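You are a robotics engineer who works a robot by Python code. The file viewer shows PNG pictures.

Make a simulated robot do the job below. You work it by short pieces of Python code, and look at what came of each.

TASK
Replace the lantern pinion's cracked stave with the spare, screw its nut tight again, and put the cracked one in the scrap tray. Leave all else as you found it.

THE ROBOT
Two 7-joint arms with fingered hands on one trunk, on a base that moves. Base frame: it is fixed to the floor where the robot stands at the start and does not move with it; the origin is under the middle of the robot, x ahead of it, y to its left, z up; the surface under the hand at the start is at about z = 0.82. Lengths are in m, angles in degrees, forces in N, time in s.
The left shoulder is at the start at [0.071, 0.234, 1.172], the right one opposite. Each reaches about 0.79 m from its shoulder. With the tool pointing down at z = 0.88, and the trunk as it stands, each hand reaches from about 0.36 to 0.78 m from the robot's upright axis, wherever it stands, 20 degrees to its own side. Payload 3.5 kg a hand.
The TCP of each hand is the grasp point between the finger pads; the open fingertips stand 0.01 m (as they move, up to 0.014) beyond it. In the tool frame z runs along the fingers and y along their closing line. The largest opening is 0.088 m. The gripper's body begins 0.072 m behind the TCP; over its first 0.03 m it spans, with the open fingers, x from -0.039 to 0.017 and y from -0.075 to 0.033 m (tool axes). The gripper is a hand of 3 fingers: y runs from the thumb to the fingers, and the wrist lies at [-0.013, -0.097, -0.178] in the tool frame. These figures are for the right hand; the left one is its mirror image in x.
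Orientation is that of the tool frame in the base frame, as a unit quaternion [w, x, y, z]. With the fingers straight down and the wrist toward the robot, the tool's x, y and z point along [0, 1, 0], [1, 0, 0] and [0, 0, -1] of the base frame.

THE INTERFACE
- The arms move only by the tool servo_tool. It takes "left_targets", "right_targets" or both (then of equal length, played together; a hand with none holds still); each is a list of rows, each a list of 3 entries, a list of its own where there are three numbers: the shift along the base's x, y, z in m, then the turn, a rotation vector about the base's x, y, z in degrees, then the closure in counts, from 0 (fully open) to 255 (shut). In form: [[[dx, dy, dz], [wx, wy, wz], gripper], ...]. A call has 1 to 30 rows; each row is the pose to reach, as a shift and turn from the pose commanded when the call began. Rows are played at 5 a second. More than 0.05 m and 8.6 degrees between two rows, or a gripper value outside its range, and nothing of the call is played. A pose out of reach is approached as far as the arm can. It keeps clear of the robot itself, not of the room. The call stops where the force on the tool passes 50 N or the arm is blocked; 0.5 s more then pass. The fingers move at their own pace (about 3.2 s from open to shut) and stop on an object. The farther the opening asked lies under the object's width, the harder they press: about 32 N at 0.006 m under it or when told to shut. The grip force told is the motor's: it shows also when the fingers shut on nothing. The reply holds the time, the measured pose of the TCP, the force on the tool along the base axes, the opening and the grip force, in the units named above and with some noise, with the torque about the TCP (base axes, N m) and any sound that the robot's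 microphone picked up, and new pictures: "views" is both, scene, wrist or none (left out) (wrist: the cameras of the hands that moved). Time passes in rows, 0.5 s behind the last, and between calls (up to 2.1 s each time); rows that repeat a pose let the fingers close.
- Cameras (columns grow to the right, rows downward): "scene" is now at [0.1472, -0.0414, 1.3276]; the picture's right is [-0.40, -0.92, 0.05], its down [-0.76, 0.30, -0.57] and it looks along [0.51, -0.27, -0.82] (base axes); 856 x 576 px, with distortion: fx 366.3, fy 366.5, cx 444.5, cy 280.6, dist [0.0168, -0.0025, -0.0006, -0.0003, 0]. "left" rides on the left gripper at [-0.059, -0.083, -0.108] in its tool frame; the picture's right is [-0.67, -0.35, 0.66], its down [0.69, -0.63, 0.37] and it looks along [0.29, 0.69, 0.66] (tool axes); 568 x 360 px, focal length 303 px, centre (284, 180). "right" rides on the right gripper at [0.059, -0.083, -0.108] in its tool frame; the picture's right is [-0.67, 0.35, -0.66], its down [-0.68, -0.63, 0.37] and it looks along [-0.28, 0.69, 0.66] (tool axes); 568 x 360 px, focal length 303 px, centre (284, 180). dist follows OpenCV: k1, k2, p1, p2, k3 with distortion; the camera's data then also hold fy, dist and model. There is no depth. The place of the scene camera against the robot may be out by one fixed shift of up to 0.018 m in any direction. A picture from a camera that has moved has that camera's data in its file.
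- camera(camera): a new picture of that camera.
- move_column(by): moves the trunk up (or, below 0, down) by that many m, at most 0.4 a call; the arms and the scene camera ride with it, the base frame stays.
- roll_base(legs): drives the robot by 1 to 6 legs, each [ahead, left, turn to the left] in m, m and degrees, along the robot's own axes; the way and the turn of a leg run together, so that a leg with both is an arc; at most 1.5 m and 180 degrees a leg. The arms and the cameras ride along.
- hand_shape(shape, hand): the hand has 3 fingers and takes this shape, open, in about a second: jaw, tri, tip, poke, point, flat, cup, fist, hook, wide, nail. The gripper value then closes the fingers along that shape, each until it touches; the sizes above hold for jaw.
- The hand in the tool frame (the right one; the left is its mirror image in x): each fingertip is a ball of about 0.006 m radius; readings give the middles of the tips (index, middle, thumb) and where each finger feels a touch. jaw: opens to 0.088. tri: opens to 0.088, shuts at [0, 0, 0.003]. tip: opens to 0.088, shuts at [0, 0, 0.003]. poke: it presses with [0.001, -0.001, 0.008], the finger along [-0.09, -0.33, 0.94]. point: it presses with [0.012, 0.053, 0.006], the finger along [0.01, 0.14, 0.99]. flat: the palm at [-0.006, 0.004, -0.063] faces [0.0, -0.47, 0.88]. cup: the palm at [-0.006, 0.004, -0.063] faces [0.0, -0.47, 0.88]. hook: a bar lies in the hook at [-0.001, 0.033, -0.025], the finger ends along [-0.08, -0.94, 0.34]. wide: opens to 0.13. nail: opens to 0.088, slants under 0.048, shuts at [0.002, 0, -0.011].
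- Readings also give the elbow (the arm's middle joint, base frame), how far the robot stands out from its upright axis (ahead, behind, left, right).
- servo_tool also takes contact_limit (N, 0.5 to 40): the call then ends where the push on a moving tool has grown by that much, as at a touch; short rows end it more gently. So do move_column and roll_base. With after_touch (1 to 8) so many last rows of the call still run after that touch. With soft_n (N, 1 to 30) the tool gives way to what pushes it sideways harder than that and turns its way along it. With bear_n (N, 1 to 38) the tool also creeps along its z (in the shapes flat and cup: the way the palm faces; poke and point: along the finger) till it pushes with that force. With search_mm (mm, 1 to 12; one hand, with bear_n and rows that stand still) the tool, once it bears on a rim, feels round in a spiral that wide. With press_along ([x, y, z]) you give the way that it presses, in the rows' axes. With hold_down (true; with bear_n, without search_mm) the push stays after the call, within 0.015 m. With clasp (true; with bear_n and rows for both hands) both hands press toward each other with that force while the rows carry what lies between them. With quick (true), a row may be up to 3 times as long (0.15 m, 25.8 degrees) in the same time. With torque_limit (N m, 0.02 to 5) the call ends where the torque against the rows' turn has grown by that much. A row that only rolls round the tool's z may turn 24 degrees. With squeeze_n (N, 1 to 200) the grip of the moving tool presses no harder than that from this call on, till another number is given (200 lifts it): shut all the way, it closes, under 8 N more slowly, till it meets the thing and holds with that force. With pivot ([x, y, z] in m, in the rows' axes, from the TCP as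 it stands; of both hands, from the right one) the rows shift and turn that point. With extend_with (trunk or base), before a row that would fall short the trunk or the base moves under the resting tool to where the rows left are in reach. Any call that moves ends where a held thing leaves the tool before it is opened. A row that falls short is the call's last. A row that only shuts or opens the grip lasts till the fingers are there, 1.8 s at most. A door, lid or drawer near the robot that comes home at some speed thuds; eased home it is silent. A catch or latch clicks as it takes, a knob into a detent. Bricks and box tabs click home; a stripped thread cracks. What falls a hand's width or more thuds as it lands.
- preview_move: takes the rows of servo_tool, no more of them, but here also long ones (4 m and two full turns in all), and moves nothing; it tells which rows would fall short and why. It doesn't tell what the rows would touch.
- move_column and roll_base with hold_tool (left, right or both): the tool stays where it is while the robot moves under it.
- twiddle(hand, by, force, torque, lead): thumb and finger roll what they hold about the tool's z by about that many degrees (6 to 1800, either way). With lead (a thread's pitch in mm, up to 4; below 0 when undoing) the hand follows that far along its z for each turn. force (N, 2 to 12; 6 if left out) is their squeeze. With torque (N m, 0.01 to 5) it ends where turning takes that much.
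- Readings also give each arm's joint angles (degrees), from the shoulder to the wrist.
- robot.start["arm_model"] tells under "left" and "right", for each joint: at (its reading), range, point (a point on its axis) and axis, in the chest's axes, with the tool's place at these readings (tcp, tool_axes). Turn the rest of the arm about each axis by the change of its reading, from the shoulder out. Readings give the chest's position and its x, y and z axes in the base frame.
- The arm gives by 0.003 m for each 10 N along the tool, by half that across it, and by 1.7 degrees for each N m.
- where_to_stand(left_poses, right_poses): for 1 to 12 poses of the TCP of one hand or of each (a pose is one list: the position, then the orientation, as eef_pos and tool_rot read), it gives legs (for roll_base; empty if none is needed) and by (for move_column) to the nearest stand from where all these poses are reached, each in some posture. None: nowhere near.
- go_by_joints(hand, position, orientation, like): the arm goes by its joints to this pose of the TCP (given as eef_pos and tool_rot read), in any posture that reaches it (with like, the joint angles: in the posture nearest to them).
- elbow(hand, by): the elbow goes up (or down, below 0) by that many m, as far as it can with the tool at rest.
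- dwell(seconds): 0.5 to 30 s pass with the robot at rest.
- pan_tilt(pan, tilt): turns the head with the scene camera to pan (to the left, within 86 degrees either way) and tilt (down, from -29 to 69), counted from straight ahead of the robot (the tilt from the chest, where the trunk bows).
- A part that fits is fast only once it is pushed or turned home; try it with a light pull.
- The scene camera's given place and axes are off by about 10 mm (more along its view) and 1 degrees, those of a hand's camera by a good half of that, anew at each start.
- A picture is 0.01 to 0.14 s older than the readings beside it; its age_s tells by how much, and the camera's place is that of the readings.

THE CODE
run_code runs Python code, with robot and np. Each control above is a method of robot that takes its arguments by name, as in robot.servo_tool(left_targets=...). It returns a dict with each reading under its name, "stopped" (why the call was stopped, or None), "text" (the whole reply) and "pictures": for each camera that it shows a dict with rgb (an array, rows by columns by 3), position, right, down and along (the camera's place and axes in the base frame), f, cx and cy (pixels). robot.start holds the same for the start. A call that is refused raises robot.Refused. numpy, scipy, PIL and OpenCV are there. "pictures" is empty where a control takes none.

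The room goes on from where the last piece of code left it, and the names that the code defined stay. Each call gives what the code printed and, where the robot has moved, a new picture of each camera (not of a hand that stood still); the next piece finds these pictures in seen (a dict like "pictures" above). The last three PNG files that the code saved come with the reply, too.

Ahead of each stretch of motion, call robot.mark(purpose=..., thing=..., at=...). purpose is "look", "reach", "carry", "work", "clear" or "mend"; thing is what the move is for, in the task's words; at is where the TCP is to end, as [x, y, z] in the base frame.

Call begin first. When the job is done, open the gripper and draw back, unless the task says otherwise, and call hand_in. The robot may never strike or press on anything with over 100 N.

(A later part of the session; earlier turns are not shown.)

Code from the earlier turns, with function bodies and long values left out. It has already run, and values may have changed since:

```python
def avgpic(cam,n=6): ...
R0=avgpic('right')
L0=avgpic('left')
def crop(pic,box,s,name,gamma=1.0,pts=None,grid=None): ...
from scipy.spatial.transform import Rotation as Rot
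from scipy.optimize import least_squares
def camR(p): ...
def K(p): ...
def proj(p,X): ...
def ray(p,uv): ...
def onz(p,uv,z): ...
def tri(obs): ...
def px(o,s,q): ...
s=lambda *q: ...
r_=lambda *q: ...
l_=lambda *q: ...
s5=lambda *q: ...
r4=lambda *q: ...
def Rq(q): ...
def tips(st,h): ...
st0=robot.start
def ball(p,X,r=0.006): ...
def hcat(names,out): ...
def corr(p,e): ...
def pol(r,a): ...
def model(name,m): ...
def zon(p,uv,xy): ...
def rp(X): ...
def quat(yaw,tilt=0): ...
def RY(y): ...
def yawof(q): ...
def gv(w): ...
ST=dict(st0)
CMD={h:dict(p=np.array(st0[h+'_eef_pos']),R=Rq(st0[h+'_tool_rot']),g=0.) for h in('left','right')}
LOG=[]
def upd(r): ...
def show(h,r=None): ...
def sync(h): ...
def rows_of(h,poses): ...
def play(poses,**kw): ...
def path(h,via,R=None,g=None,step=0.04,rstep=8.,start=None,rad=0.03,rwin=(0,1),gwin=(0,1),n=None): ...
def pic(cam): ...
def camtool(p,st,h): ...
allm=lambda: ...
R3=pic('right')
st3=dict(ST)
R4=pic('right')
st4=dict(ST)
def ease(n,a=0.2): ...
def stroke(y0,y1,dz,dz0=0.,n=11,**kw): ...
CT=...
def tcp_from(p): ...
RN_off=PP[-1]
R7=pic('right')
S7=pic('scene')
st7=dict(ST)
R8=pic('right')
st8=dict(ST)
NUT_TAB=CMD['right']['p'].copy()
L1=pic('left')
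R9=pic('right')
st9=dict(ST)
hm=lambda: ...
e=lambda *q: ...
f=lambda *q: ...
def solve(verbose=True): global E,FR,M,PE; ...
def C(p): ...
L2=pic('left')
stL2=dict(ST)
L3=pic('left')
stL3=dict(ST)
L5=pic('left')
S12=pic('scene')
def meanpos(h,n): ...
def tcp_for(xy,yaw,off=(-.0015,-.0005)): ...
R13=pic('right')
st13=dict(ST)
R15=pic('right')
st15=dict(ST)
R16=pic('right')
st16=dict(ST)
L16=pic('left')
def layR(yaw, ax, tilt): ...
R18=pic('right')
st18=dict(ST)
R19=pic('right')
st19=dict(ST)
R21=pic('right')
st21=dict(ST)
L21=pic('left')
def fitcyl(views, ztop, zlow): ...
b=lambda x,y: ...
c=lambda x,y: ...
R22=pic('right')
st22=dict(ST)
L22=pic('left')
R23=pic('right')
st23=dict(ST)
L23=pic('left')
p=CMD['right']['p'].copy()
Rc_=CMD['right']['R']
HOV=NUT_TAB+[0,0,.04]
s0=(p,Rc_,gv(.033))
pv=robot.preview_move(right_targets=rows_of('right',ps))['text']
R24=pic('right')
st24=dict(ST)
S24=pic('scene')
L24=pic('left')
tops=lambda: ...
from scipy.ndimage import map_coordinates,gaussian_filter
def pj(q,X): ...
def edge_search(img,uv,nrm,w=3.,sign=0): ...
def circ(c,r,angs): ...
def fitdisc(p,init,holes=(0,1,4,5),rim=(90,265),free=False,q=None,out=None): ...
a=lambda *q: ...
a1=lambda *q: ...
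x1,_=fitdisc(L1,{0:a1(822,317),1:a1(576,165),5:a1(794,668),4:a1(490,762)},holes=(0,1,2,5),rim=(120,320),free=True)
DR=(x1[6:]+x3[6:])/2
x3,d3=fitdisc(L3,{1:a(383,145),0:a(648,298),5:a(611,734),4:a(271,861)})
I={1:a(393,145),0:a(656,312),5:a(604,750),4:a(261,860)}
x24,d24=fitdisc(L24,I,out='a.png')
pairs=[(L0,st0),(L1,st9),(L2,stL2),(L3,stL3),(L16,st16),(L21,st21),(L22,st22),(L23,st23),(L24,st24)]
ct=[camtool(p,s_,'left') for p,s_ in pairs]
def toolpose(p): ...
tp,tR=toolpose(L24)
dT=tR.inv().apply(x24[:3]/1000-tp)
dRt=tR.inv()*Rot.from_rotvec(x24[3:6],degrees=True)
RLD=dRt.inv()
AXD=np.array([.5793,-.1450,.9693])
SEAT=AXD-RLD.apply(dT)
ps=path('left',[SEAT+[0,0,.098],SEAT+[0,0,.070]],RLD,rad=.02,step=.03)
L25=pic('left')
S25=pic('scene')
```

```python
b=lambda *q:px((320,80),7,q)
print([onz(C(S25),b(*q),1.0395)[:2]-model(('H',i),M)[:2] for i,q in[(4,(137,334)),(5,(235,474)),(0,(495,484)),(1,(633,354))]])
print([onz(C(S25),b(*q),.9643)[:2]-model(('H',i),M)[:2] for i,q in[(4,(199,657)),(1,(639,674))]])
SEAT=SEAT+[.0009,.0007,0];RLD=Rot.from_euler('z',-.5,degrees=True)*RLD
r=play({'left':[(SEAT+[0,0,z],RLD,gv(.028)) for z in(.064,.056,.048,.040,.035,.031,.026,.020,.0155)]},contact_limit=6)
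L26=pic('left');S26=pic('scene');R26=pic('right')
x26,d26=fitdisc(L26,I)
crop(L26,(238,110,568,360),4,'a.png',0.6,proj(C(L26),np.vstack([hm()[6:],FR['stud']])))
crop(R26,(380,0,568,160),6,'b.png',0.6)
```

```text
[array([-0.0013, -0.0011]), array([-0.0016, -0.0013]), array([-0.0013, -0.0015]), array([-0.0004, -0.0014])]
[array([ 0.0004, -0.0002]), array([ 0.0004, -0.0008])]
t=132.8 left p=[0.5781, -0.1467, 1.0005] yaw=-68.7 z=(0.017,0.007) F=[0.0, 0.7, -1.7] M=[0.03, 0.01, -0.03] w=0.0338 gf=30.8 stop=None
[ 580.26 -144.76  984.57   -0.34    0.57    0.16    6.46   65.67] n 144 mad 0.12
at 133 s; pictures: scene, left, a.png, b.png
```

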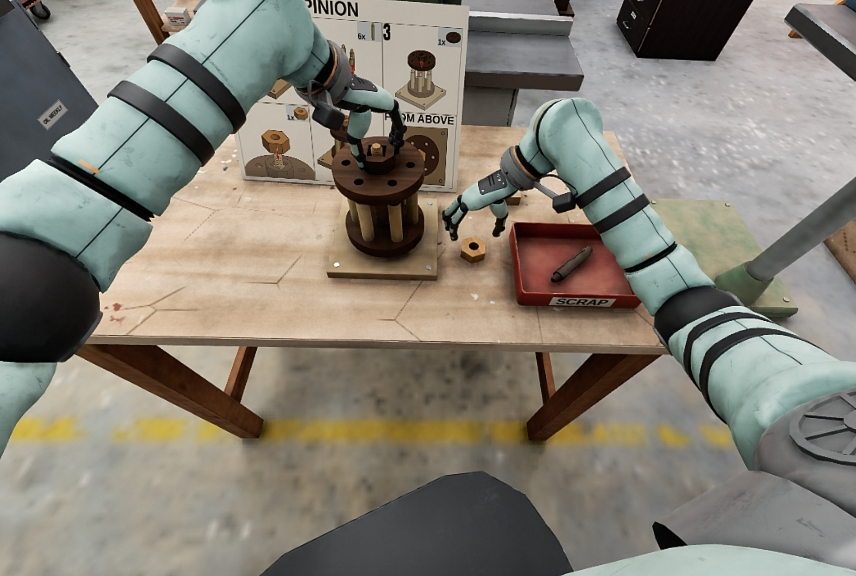

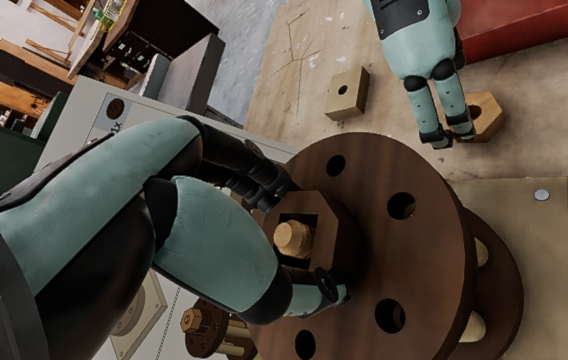

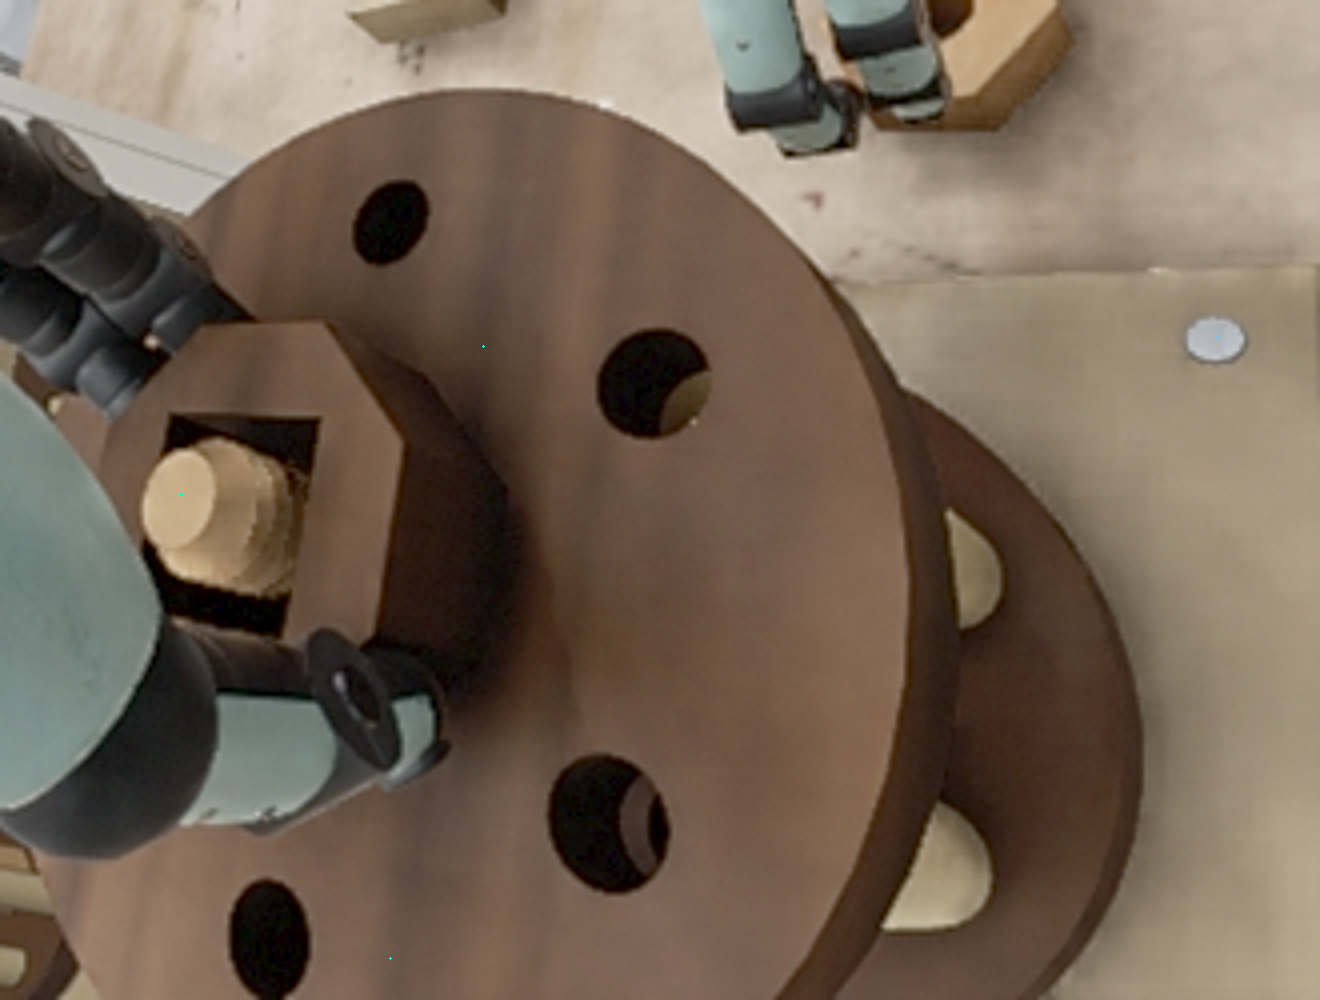

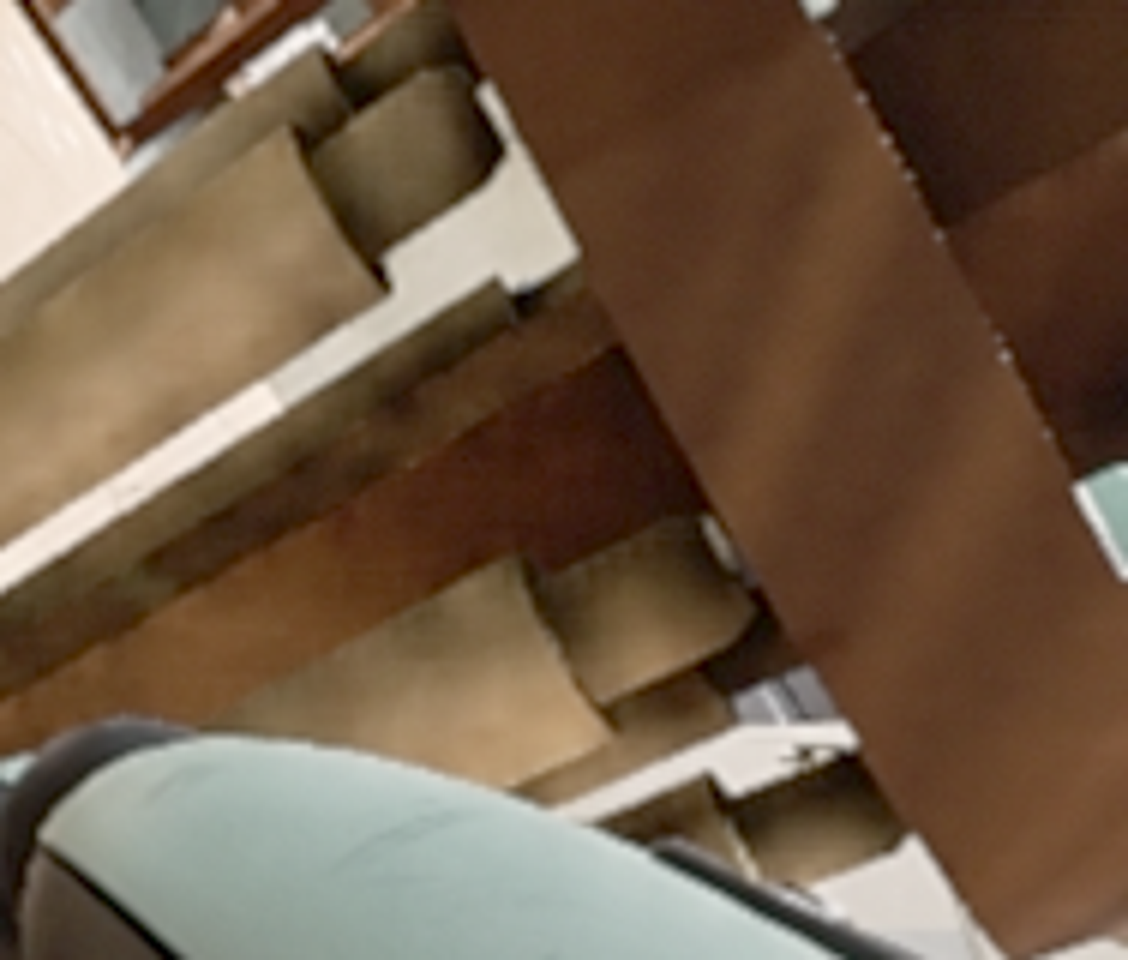

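```python
SEAT=SEAT+[-.0003,-.0002,0];RLD=Rot.from_rotvec([.2,-.3,0],degrees=True)*RLD
robot.mark(purpose='work',thing='top disc of the lantern pinion',at=list(SEAT))
r=play({'left':[(SEAT+[0,0,z],RLD,gv(.028)) for z in(.0135,.0115,.0095,.007,.004,.001,-.001,-.0025,-.004,-.0055)]},contact_limit=10)
print([l for l in r['text'].split('\n') if not l.startswith(('left_','right_'))])
L27=pic('left');S27=pic('scene');R27=pic('right')
x27,d27=fitdisc(L27,I)
crop(L27,(238,110,568,360),4,'a.png',0.6)
crop(R27,(380,0,568,160),6,'b.png',0.6)
```

```text
t=135.5 left p=[0.5773, -0.1462, 0.9855] yaw=-68.8 z=(0.028,0.013) F=[-0.1, -0.4, 1.9] M=[-0.04, 0.01, -0.09] w=0.0337 gf=31.5 stop=stopped in row 10 (left hand): the force on the tool changed by as much as was asked; the commanded pose now lies on the row's line, as far along as the tool got
['clock: 135.5', "left joints allow a turn about the tool's z of: [20.0, -90.0]", 'trunk travel left (down, up): [-0.236, 0.219]', 'robot x, y, heading: [-0.0004, 0.0002, -0.1]', 'stands out: [0.613, 0.23, 0.308, 0.488]', 'chest position: [0.0124, -0.0023, 1.1594]', 'chest axes: [[0.9914, 0.0001, -0.1307], [0.0001, 1.0, 0.0016], [0.1307, -0.0016, 0.9914]]', 'head pan, tilt: [-23.6, 48.2]', "stopped in row 10 (left hand): the force on the tool changed by as much as was asked; the commanded pose now lies on the row's line, as far along as the tool got"]
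[ 579.9  -144.65  970.52   -0.17   -0.09    0.95    6.46   65.67] n 139 mad 0.12
at 136 s; pictures: scene, left, a.png, b.png
```

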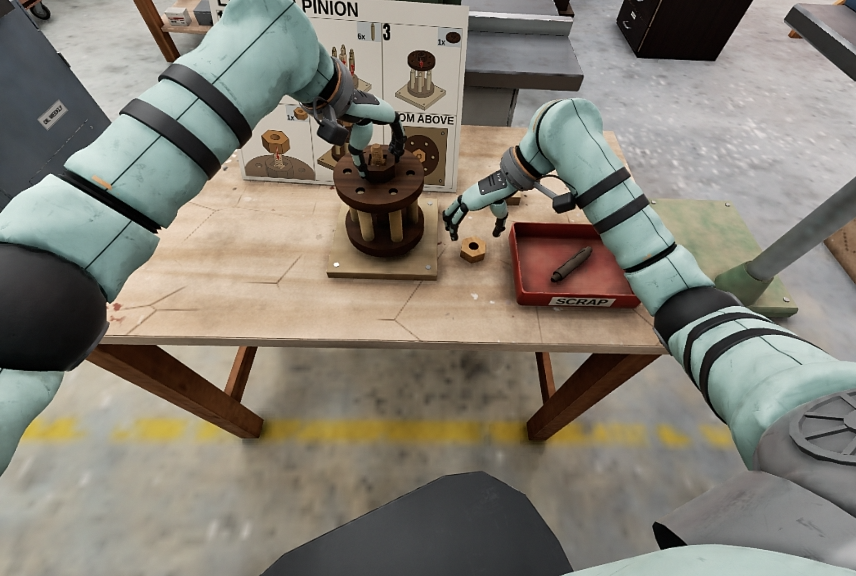

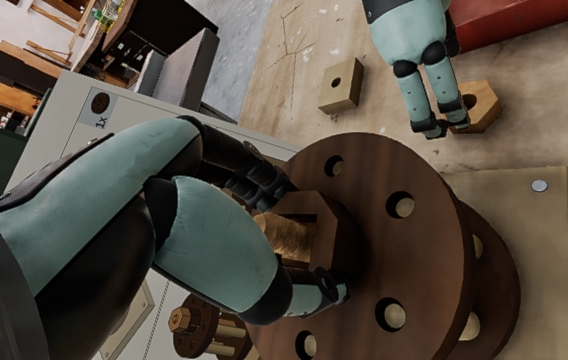

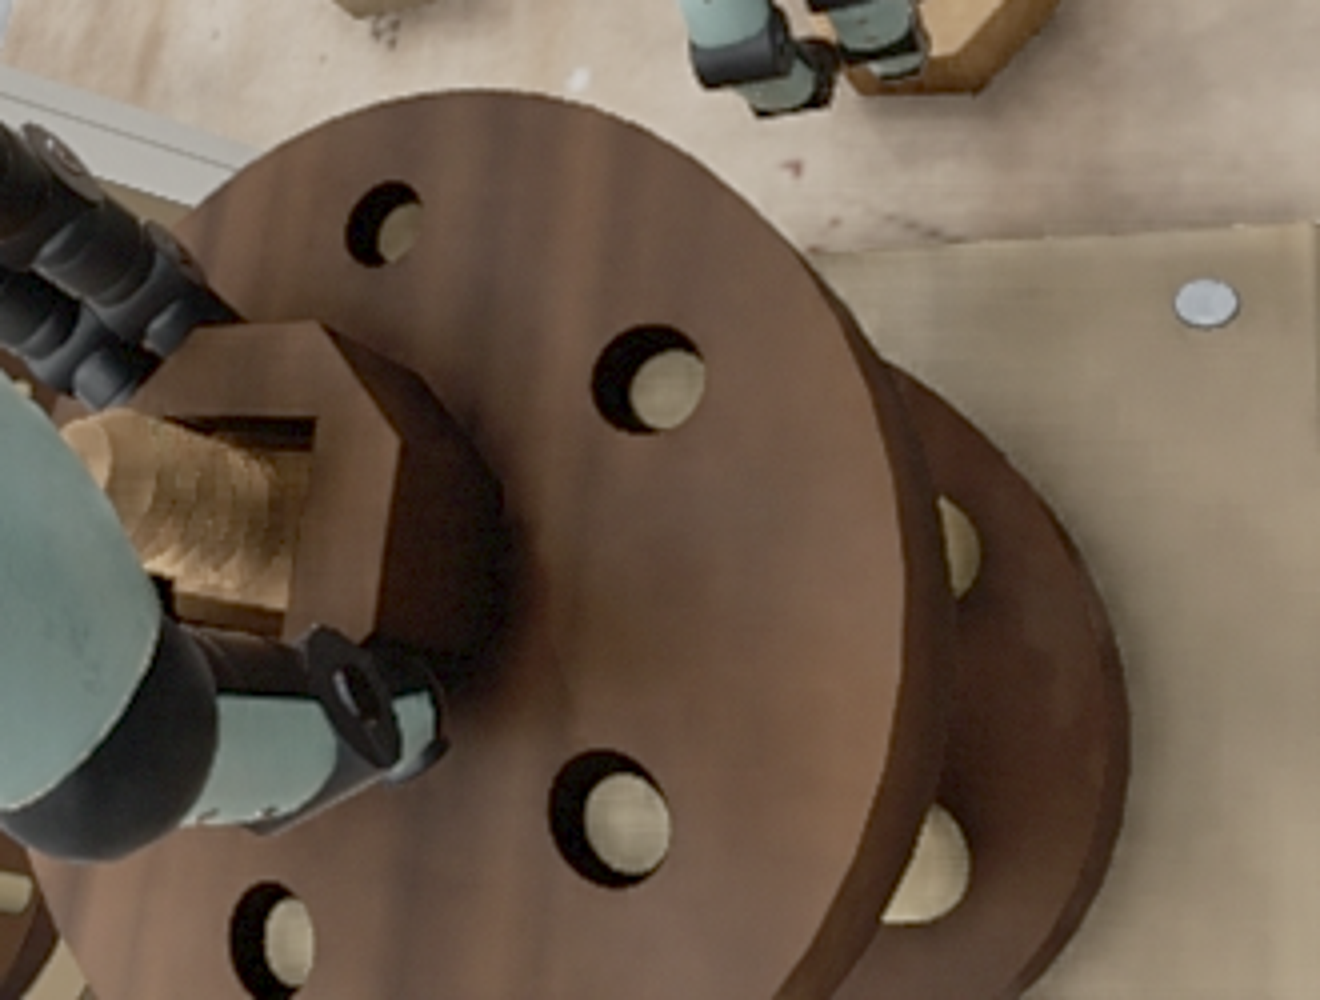

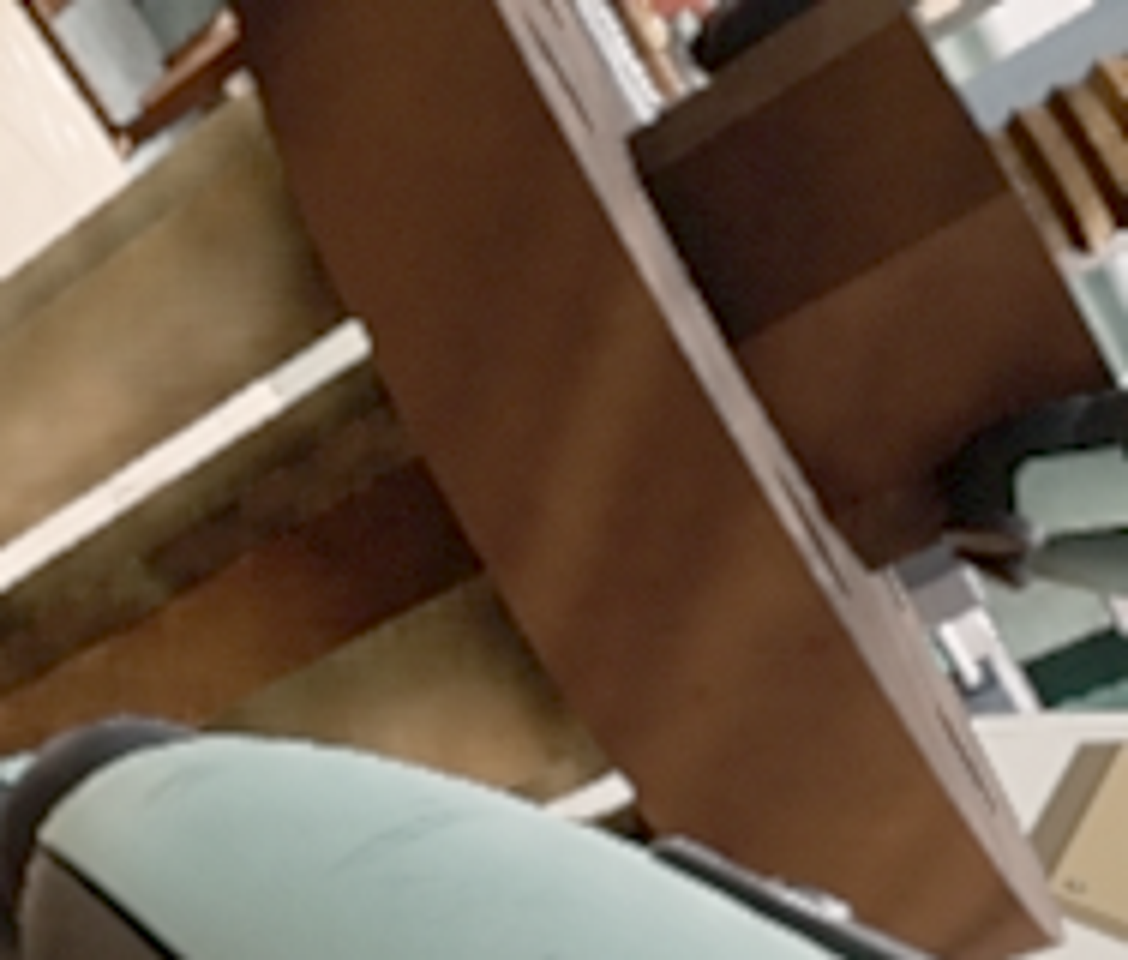

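```python
p=CMD['left']['p'].copy();LH=np.array([.53,.11,1.07])
robot.mark(purpose='clear',thing='top disc of the lantern pinion',at=list(LH))
s0=(p,CMD['left']['R'],gv(.064))
ps=[s0]+path('left',[p+[0,0,.075],LH],RY(-28),gv(.075),start=s0,rad=.025,rwin=(.25,1))
r=play({'left':ps})
R28=pic('right');S28=pic('scene')
crop(R28,(160,205,290,335),7,'a.png',0.7)
crop(S7,(330,130,430,220),8,'c0.png',0.7);crop(S28,(330,130,430,220),8,'c1.png',0.7);hcat(['c0.png','c1.png'],'b.png')
print(meanpos('right',5),Rot.concatenate([Rq(l['right_tool_rot']) for l in LOG[-5:]]).mean().apply([0,0,1]),tcp_from(R28))
```

```text
t=139.8 left p=[0.5315, 0.1087, 1.0693] yaw=-28.0 z=(0.000,0.000) F=[0.3, 0.1, 0.8] M=[0.0, 0.03, 0.04] w=0.0739 gf=0.1 stop=None
[ 0.4945 -0.2745  0.8728] [-0.0043 -0.0057 -1.    ] (array([ 0.4964, -0.2742,  0.8727]), np.float64(69.87), array([-0.0063, -0.005 , -1.    ]))
at 140 s; pictures: scene, left, a.png, b.png
```

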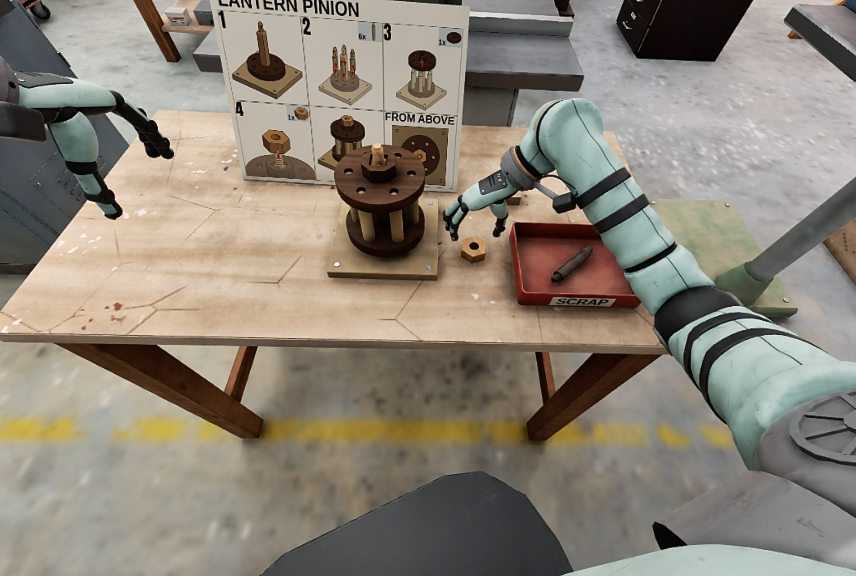

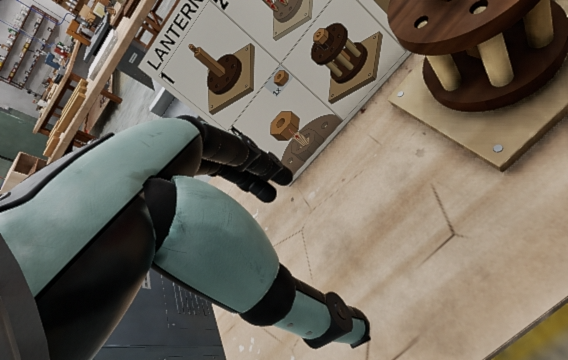

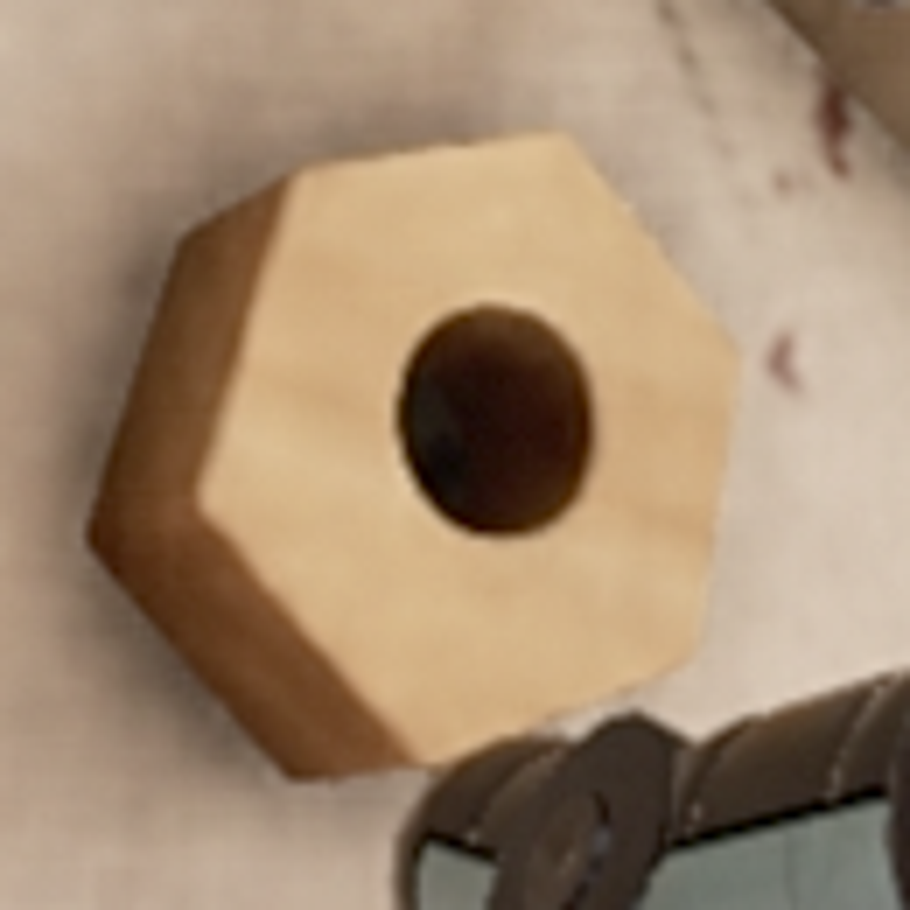

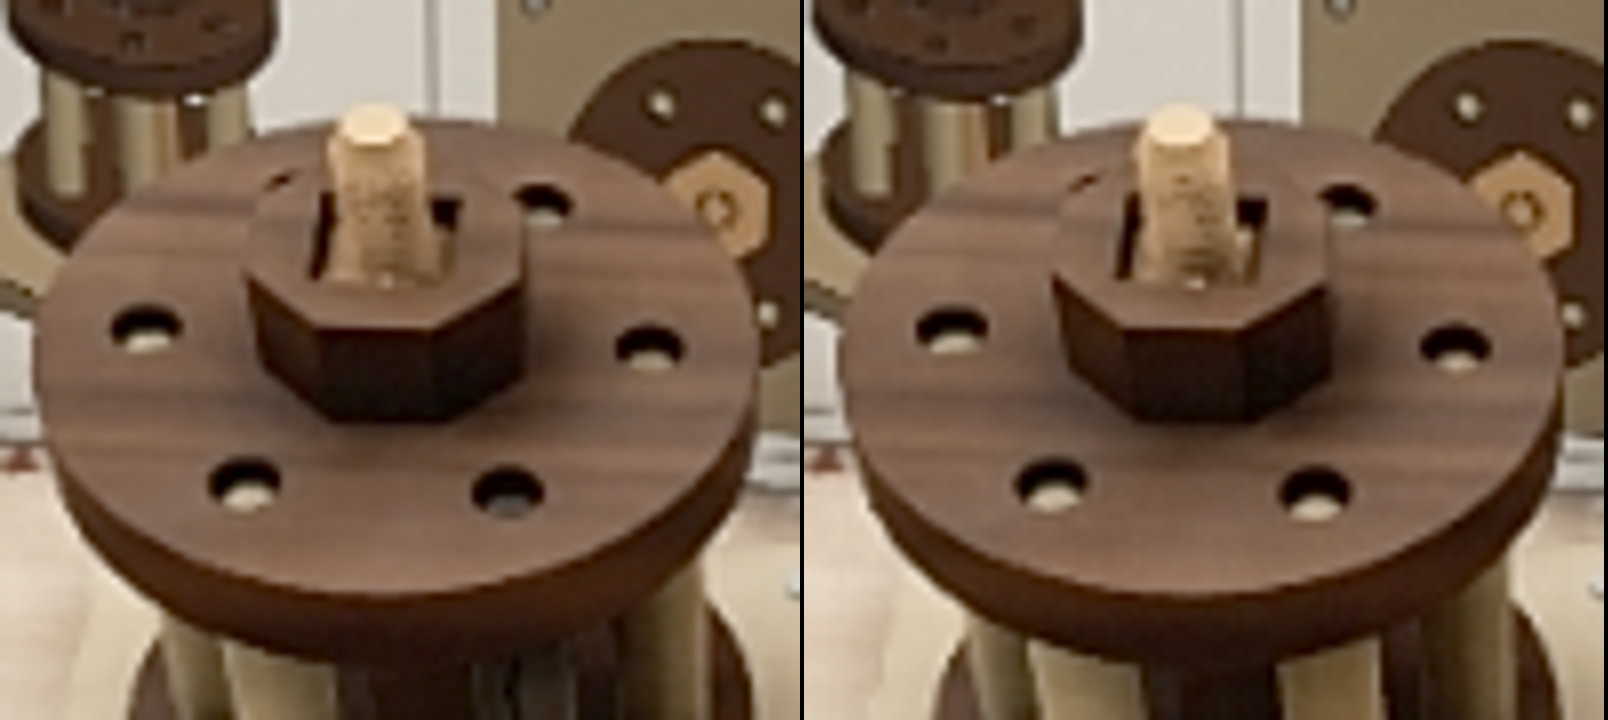

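```python
pairs=[(R0,st0),(R3,st3),(R4,st4),(R7,st7),(R8,st8),(R9,st9),(R13,st13),(R15,st15),(R16,st16),(R18,st18),(R19,st19),(R21,st21),(R22,st22),(R23,st23),(R24,st24)]
ct=[camtool(p,s_,'right') for p,s_ in pairs];CT['right']=(np.mean([c[0] for c in ct],0),np.mean([c[1] for c in ct],0));print(CT['right'][0])
a=lambda *q:px((160,205),7,q)
V=np.array([onz(C(R28),a(*q),.8412) for q in[(564,131),(739,353),(692,660),(420,768),(199,495),(294,174)]]);cN=V.mean(0)
an=np.degrees(np.arctan2(*(V-cN)[:,1::-1].T));print(cN,np.linalg.norm(V-cN,axis=1),an,(an-30+30)%60)
YN=30+np.mean(an%60);rel=cN-toolpose(R28)[0];print(YN,rel)
CMD['right']['p']=meanpos('right',5);CMD['right']['R']=Rot.concatenate([Rq(l['right_tool_rot']) for l in LOG[-5:]]).mean()
GN=np.r_[tcp_for(CMD['right']['p']+rel,YN,(-.0005,-.001)),.8348];print(GN)
assert abs(YN-59)<6 and np.linalg.norm(GN-NUT_TAB)<.004
robot.mark(purpose='reach',thing='nut',at=list(GN))
ps=path('right',[GN+[0,0,.015],GN],RY(YN),step=.014,rwin=(0,.6))+[(GN,RY(YN),gv(.026))]
r=play({'right':ps});print(r['right_fingertips'],r.get('right_touch'))
R29=pic('right')
OVER=np.array([.5793,-.1443,1.034])
if len(r.get('right_touch') or [])==3:
    robot.mark(purpose='carry',thing='nut',at=[.5793,-.1443,1.018])
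    ps=path('right',[[GN[0],GN[1],1.05],OVER+[0,0,.025],OVER],RY(119),rad=.06,rwin=(.15,.9))
    r=play({'right':ps})
R30=pic('right');st30=dict(ST);S30=pic('scene')
crop(RN_off,(110,150,330,350),4,'c0.png',0.7);crop(R30,(110,150,330,350),4,'c1.png',0.7);hcat(['c0.png','c1.png'],'a.png')
crop(S30,(330,100,430,220),8,'b.png',0.7)
```

```text
[ 0.059  -0.0829 -0.1084]
[ 0.4946 -0.2748  0.8412] [0.0238 0.0236 0.0237 0.024  0.0235 0.0236] [  88.2927   29.3727  -31.6156  -91.3326 -151.8778  149.0166] [28.2927 29.3727 28.3844 28.6674 28.1222 29.0166]
58.64267325731848 [-0.0015 -0.0006 -0.0312]
[ 0.4931 -0.274   0.8348]
t=142.3 right p=[0.4932, -0.2742, 0.8351] yaw=58.7 z=(-0.002,-0.001) F=[-0.1, -0.1, -0.5] M=[0.01, 0.02, 0.01] w=0.0306 gf=30.8 stop=None
[[0.0055, 0.0247, 0.0036], [-0.0103, 0.0245, 0.0025], [0.0003, -0.0227, 0.0027]] [[0.0059, 0.0212, 0.0033], [-0.0107, 0.0205, 0.0028], [0.0002, -0.0203, 0.0027]]
t=145.9 right p=[0.5793, -0.1448, 1.0326] yaw=119.0 z=(0.004,0.001) F=[0.3, 0.0, -0.6] M=[0.0, -0.01, 0.02] w=0.031 gf=25.8 stop=None
at 146 s; pictures: scene, right, a.png, b.png
```

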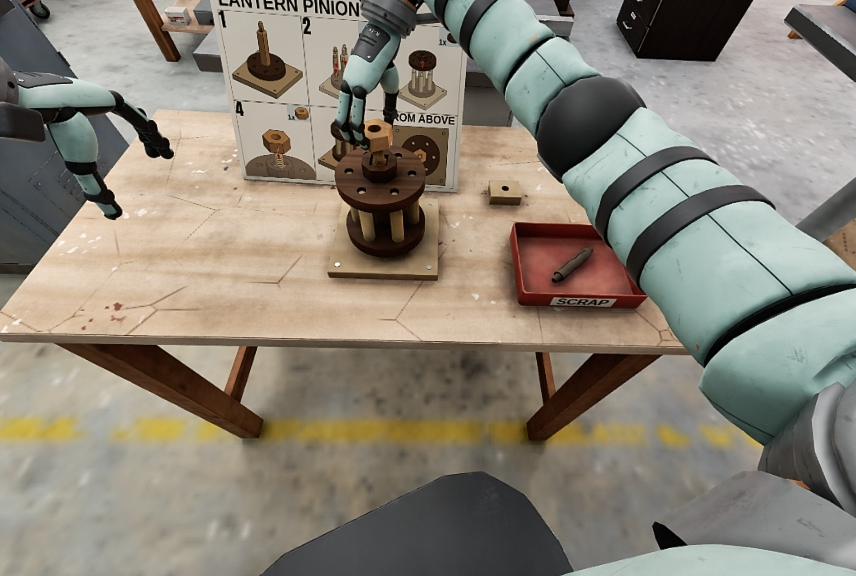

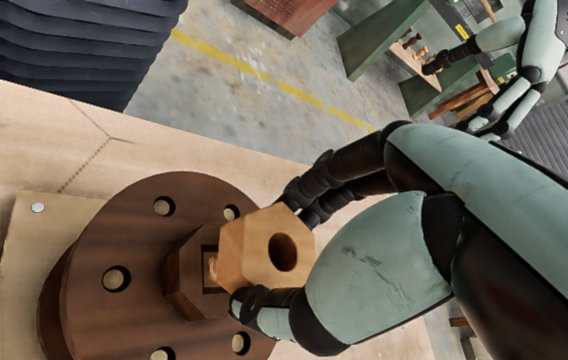

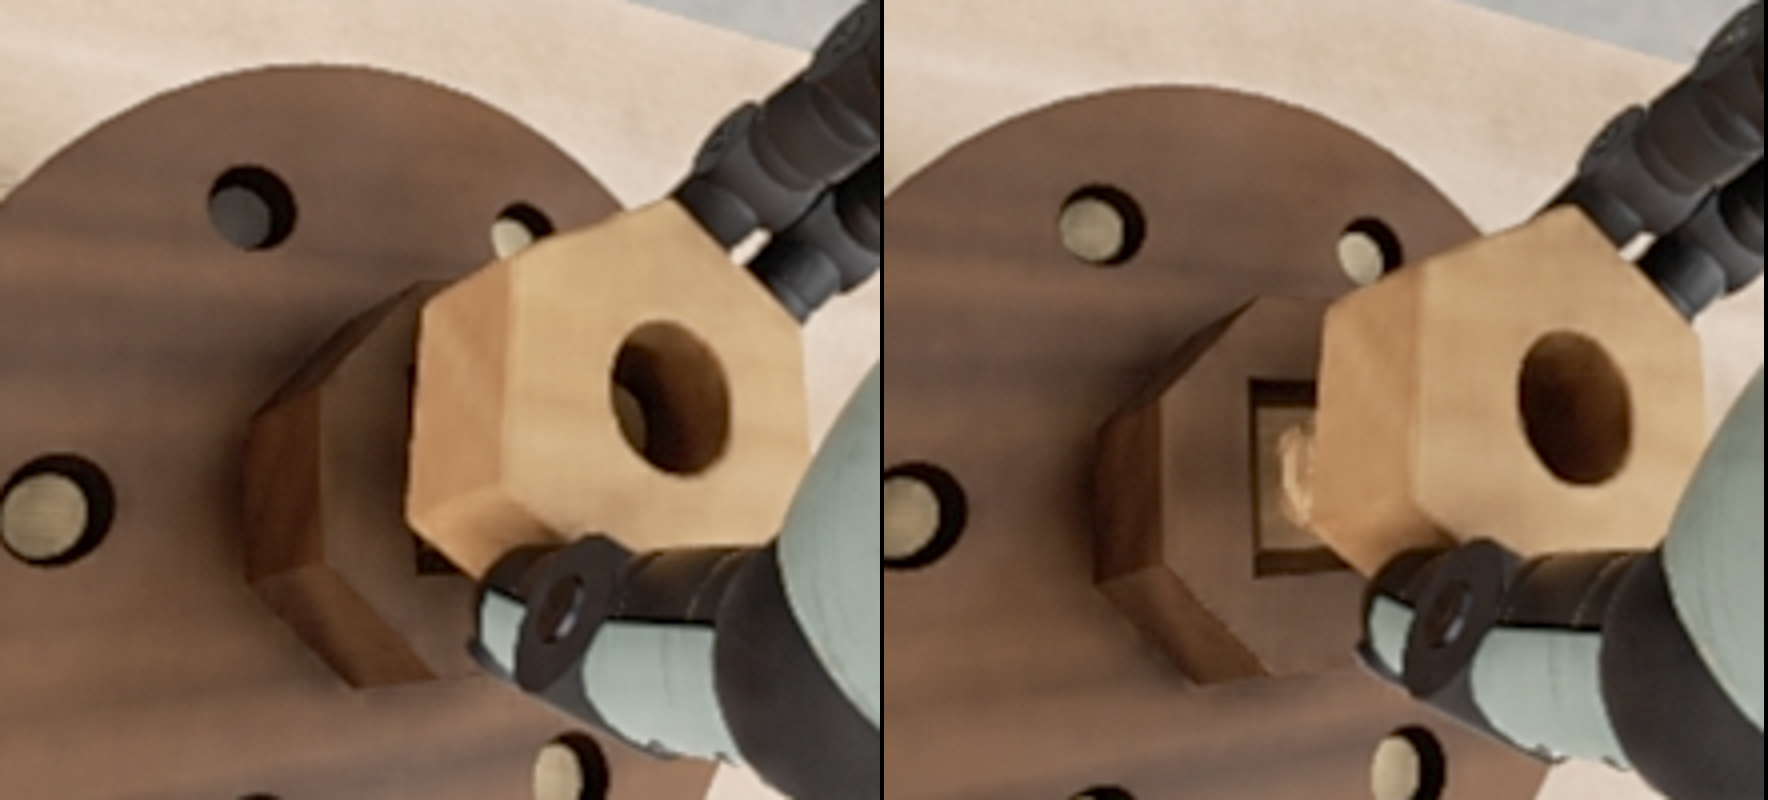

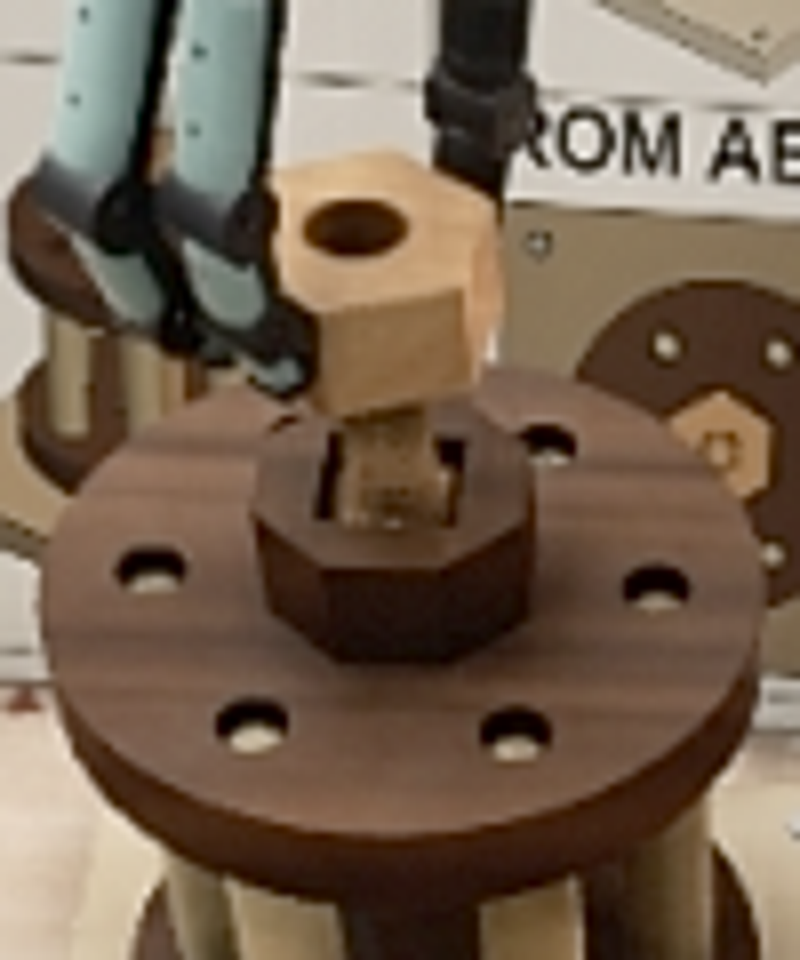

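```python
def fitnut(p,top,bot,hole,yaw,q=None):
    # top/bot: {k: uv}; vertex k at yaw+30+60k
    q=q or C(p);img=gaussian_filter(p['rgb'].astype(float).mean(2),.6)
    P=np.array([pol(.0240,yaw+30+60*k) for k in top]+[pol(.0240,yaw+30+60*k)-[0,0,.018] for k in bot]+[np.zeros(3)])
    U=np.array(list(top.values())+list(bot.values())+[hole])
    T=lambda x,P:Rot.from_rotvec(x[3:6],degrees=True).apply(P)+x[:3]/1000
    so=least_squares(lambda x:(pj(q,T(x,P))-U).ravel(),np.r_[toolpose(p)[0]*1000,0,0,0]);print('nut',so.x.round(2),np.abs(so.fun).max().round(2))
    so2=least_squares(lambda x:(pj(q,T(np.r_[x[:3],0,0,x[3]],P))-U).ravel(),np.r_[toolpose(p)[0]*1000,0]);print(' level',so2.x.round(2),'tcp',toolpose(p)[0]);return so.x
a=lambda *q:px((110,150),4,q);b=lambda x,y:px((110,150),4,(x-884,y))
xd0,_=fitdisc(RN_off,{0:a(252,207),1:a(57,510),3:a(571,772),5:a(521,236)},holes=(0,1,3),rim=(140,270))
xn0=fitnut(RN_off,{0:a(670,196),1:a(512,257),2:a(501,487),-1:a(804,322)},{1:a(421,309),2:a(406,520)},a(672,397),119)
xd1,_=fitdisc(R30,{0:b(1101,224),1:(116.6,278.3),3:b(1409,768),5:b(1368,251)},holes=(0,1,3),rim=(140,270))
xn1=fitnut(R30,{0:b(1573,203),1:b(1424,266),2:b(1414,503),-1:b(1702,332)},{1:b(1326,314),2:b(1313,530)},b(1575,408),119)
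print(xn0[:5]-xd0[:5],xn1[:5]-xd1[:5])
```

```text
[ 580.02 -145.19  969.64   -0.02   -0.05   -0.28    6.46   65.67] n 115 mad 0.12
nut [ 578.78 -145.75 1027.57    0.85   -1.89   -0.78] 1.32
 level [ 578.89 -145.74 1027.41   -0.22] tcp [ 0.5791 -0.1444  1.0209]
[ 580.66 -144.98  969.32    0.13    0.      0.15    6.46   65.67] n 114 mad 0.11
nut [ 582.65 -144.14 1039.02   -0.3     0.48    0.34] 1.18
 level [ 582.62 -144.11 1039.02    0.22] tcp [ 0.5809 -0.1443  1.0317]
[-1.2427 -0.5546 57.9294  0.8698 -1.8367] [ 1.9885  0.8422 69.701  -0.4335  0.4714]
at 146 s; pictures: none, as the robot has not moved
```

```python
tp,tR=toolpose(R30);nT=tR.inv().apply(xn1[:3]/1000-tp);print(nT)
p=OVER+[-.0015,-.0008,0]
r=play({'right':[(p-[0,0,z],RY(119),gv(.026)) for z in(.002,.005,.008,.011,.013,.015,.0165,.018,.0195,.021)]},contact_limit=4)
R31=pic('right');print(tcp_from(R31))
crop(R31,(110,150,330,350),5,'a.png',0.7)
```

```text
[-0.0016 -0.0007 -0.0073]
t=148.4 right p=[0.5785, -0.1452, 1.0163] yaw=119.0 z=(0.004,0.001) F=[0.8, -0.1, 0.1] M=[0.01, -0.05, 0.01] w=0.031 gf=25.7 stop=stopped in row 10 (right hand): the force on the tool changed by as much as was asked; the commanded pose now lies on the row's line, as far along as the tool got
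(array([ 0.5789, -0.1454,  1.0155]), np.float64(118.99), array([ 0.0025,  0.0018, -1.    ]))
at 148 s; pictures: scene, right, a.png
```

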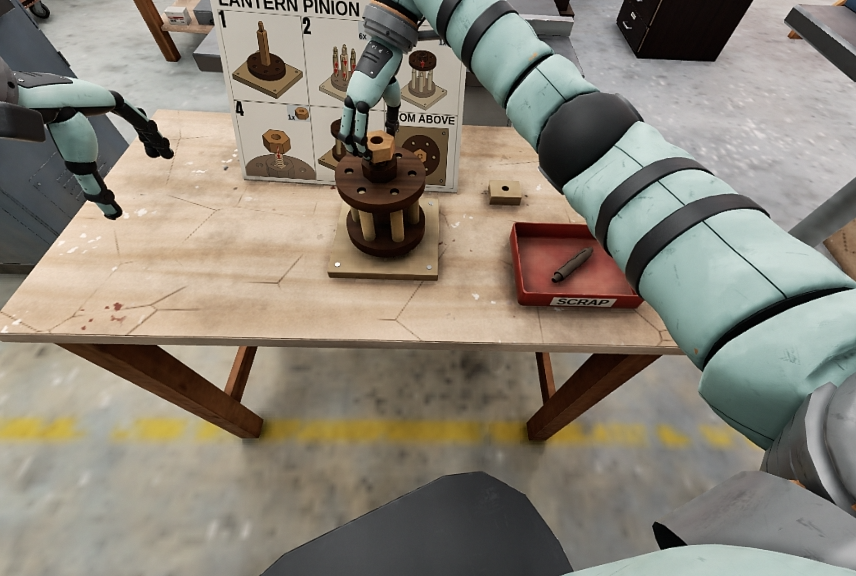

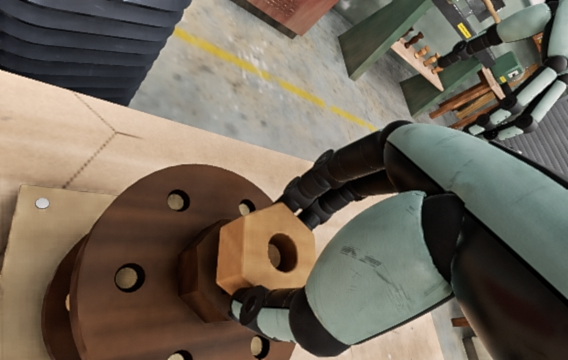

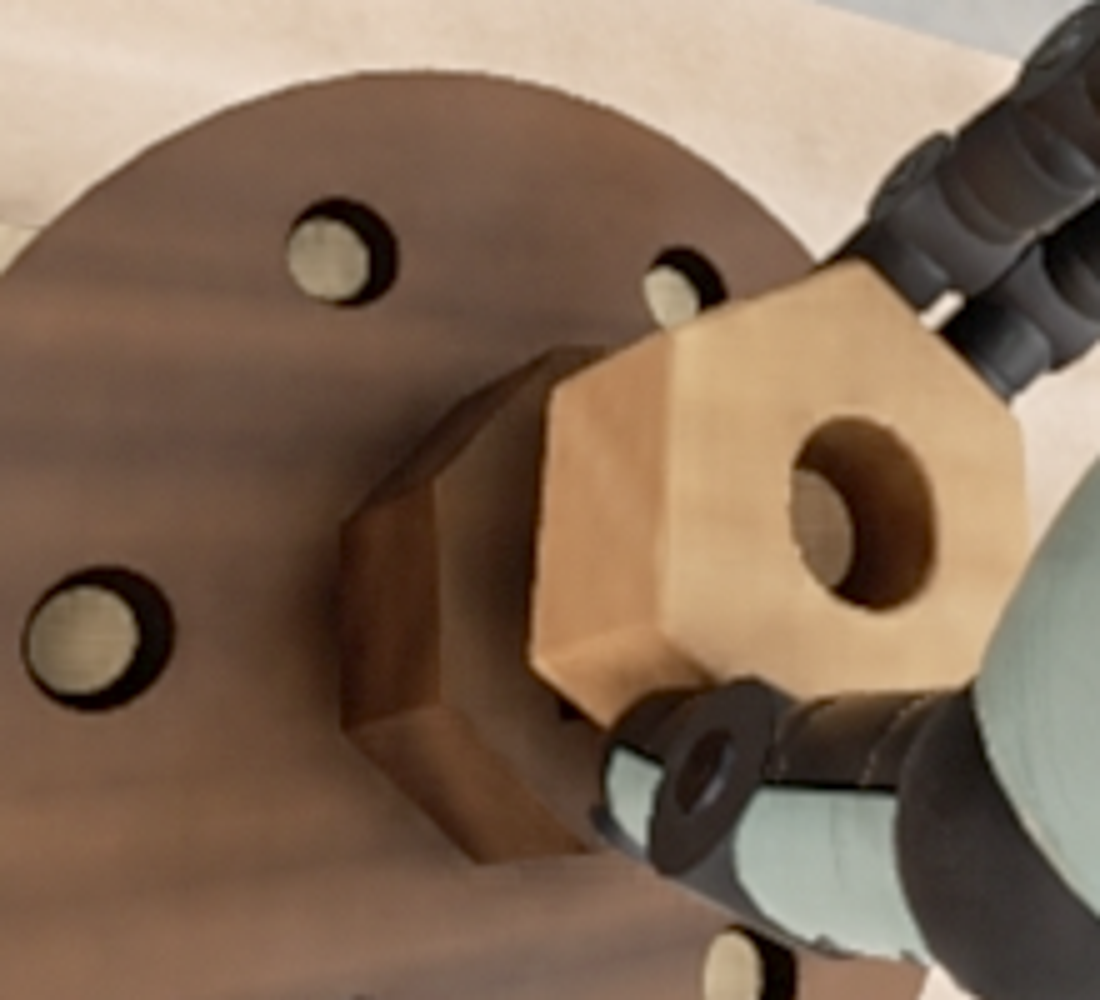

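```python
CMD['right']['p']=np.array([.5786,-.1453,1.016]);CMD['right']['R']=Rq(ST['right_tool_rot'])
p=CMD['right']['p'].copy();off=np.array([-.0013,-.0003,0]);cA=p+RY(119).apply(off);print(cA)
robot.mark(purpose='work',thing='nut',at=[cA[0],cA[1],1.005])
ps=[]
for u in ease(26,.15):
    y=119-180*u;ps.append((cA-RY(y).apply(off)-[0,0,.0015*u+.0012*min(1,u*40+.5)],RY(y),gv(.026)))
r=play({'right':ps},torque_limit=.5);print(r['right_fingertips'],r.get('right_touch'),r['right_joint angles'])
print([l for l in r['text'].split('\n') if not l.startswith(('left_','right_'))])
R32=pic('right');print(tcp_from(R32),CMD['right']['p'])
for i,q in enumerate((R31,R32)): crop(q,(110,150,330,350),4,f'c{i}.png',0.8)
hcat(['c0.png','c1.png'],'a.png')
```

```text
[ 0.5799 -0.1449  1.016 ]
t=153.9 right p=[0.5811, -0.1457, 1.0134] yaw=-61.0 z=(0.008,0.002) F=[-0.4, -3.3, 3.3] M=[0.01, -0.02, 0.03] w=0.0308 gf=26.9 stop=None
[[0.0052, 0.0244, 0.0031], [-0.01, 0.0235, 0.0031], [0.0003, -0.0241, 0.0015]] [[0.0048, 0.0208, 0.0025], [-0.0099, 0.0211, 0.0027], [-0.0001, -0.0205, 0.0019]] [98.2, 40.2, -78.9, 83.0, 116.3, -135.3, 170.9]
['clock: 153.9', "right joints allow a turn about the tool's z of: [30.0, -200.0]", 'trunk travel left (down, up): [-0.236, 0.219]', 'robot x, y, heading: [-0.0004, 0.0002, -0.1]', 'stands out: [0.615, 0.23, 0.469, 0.374]', 'chest position: [0.0126, 0.0005, 1.1588]', 'chest axes: [[0.9914, 0.0, -0.1311], [0.0, 1.0, 0.0003], [0.1311, -0.0003, 0.9914]]', 'head pan, tilt: [-23.6, 48.2]']
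(array([ 0.5801, -0.1452,  1.0134]), np.float64(-61.06), array([ 0.0044,  0.0011, -1.    ])) [ 0.5812 -0.1446  1.0133]
at 154 s; pictures: scene, right, a.png
```

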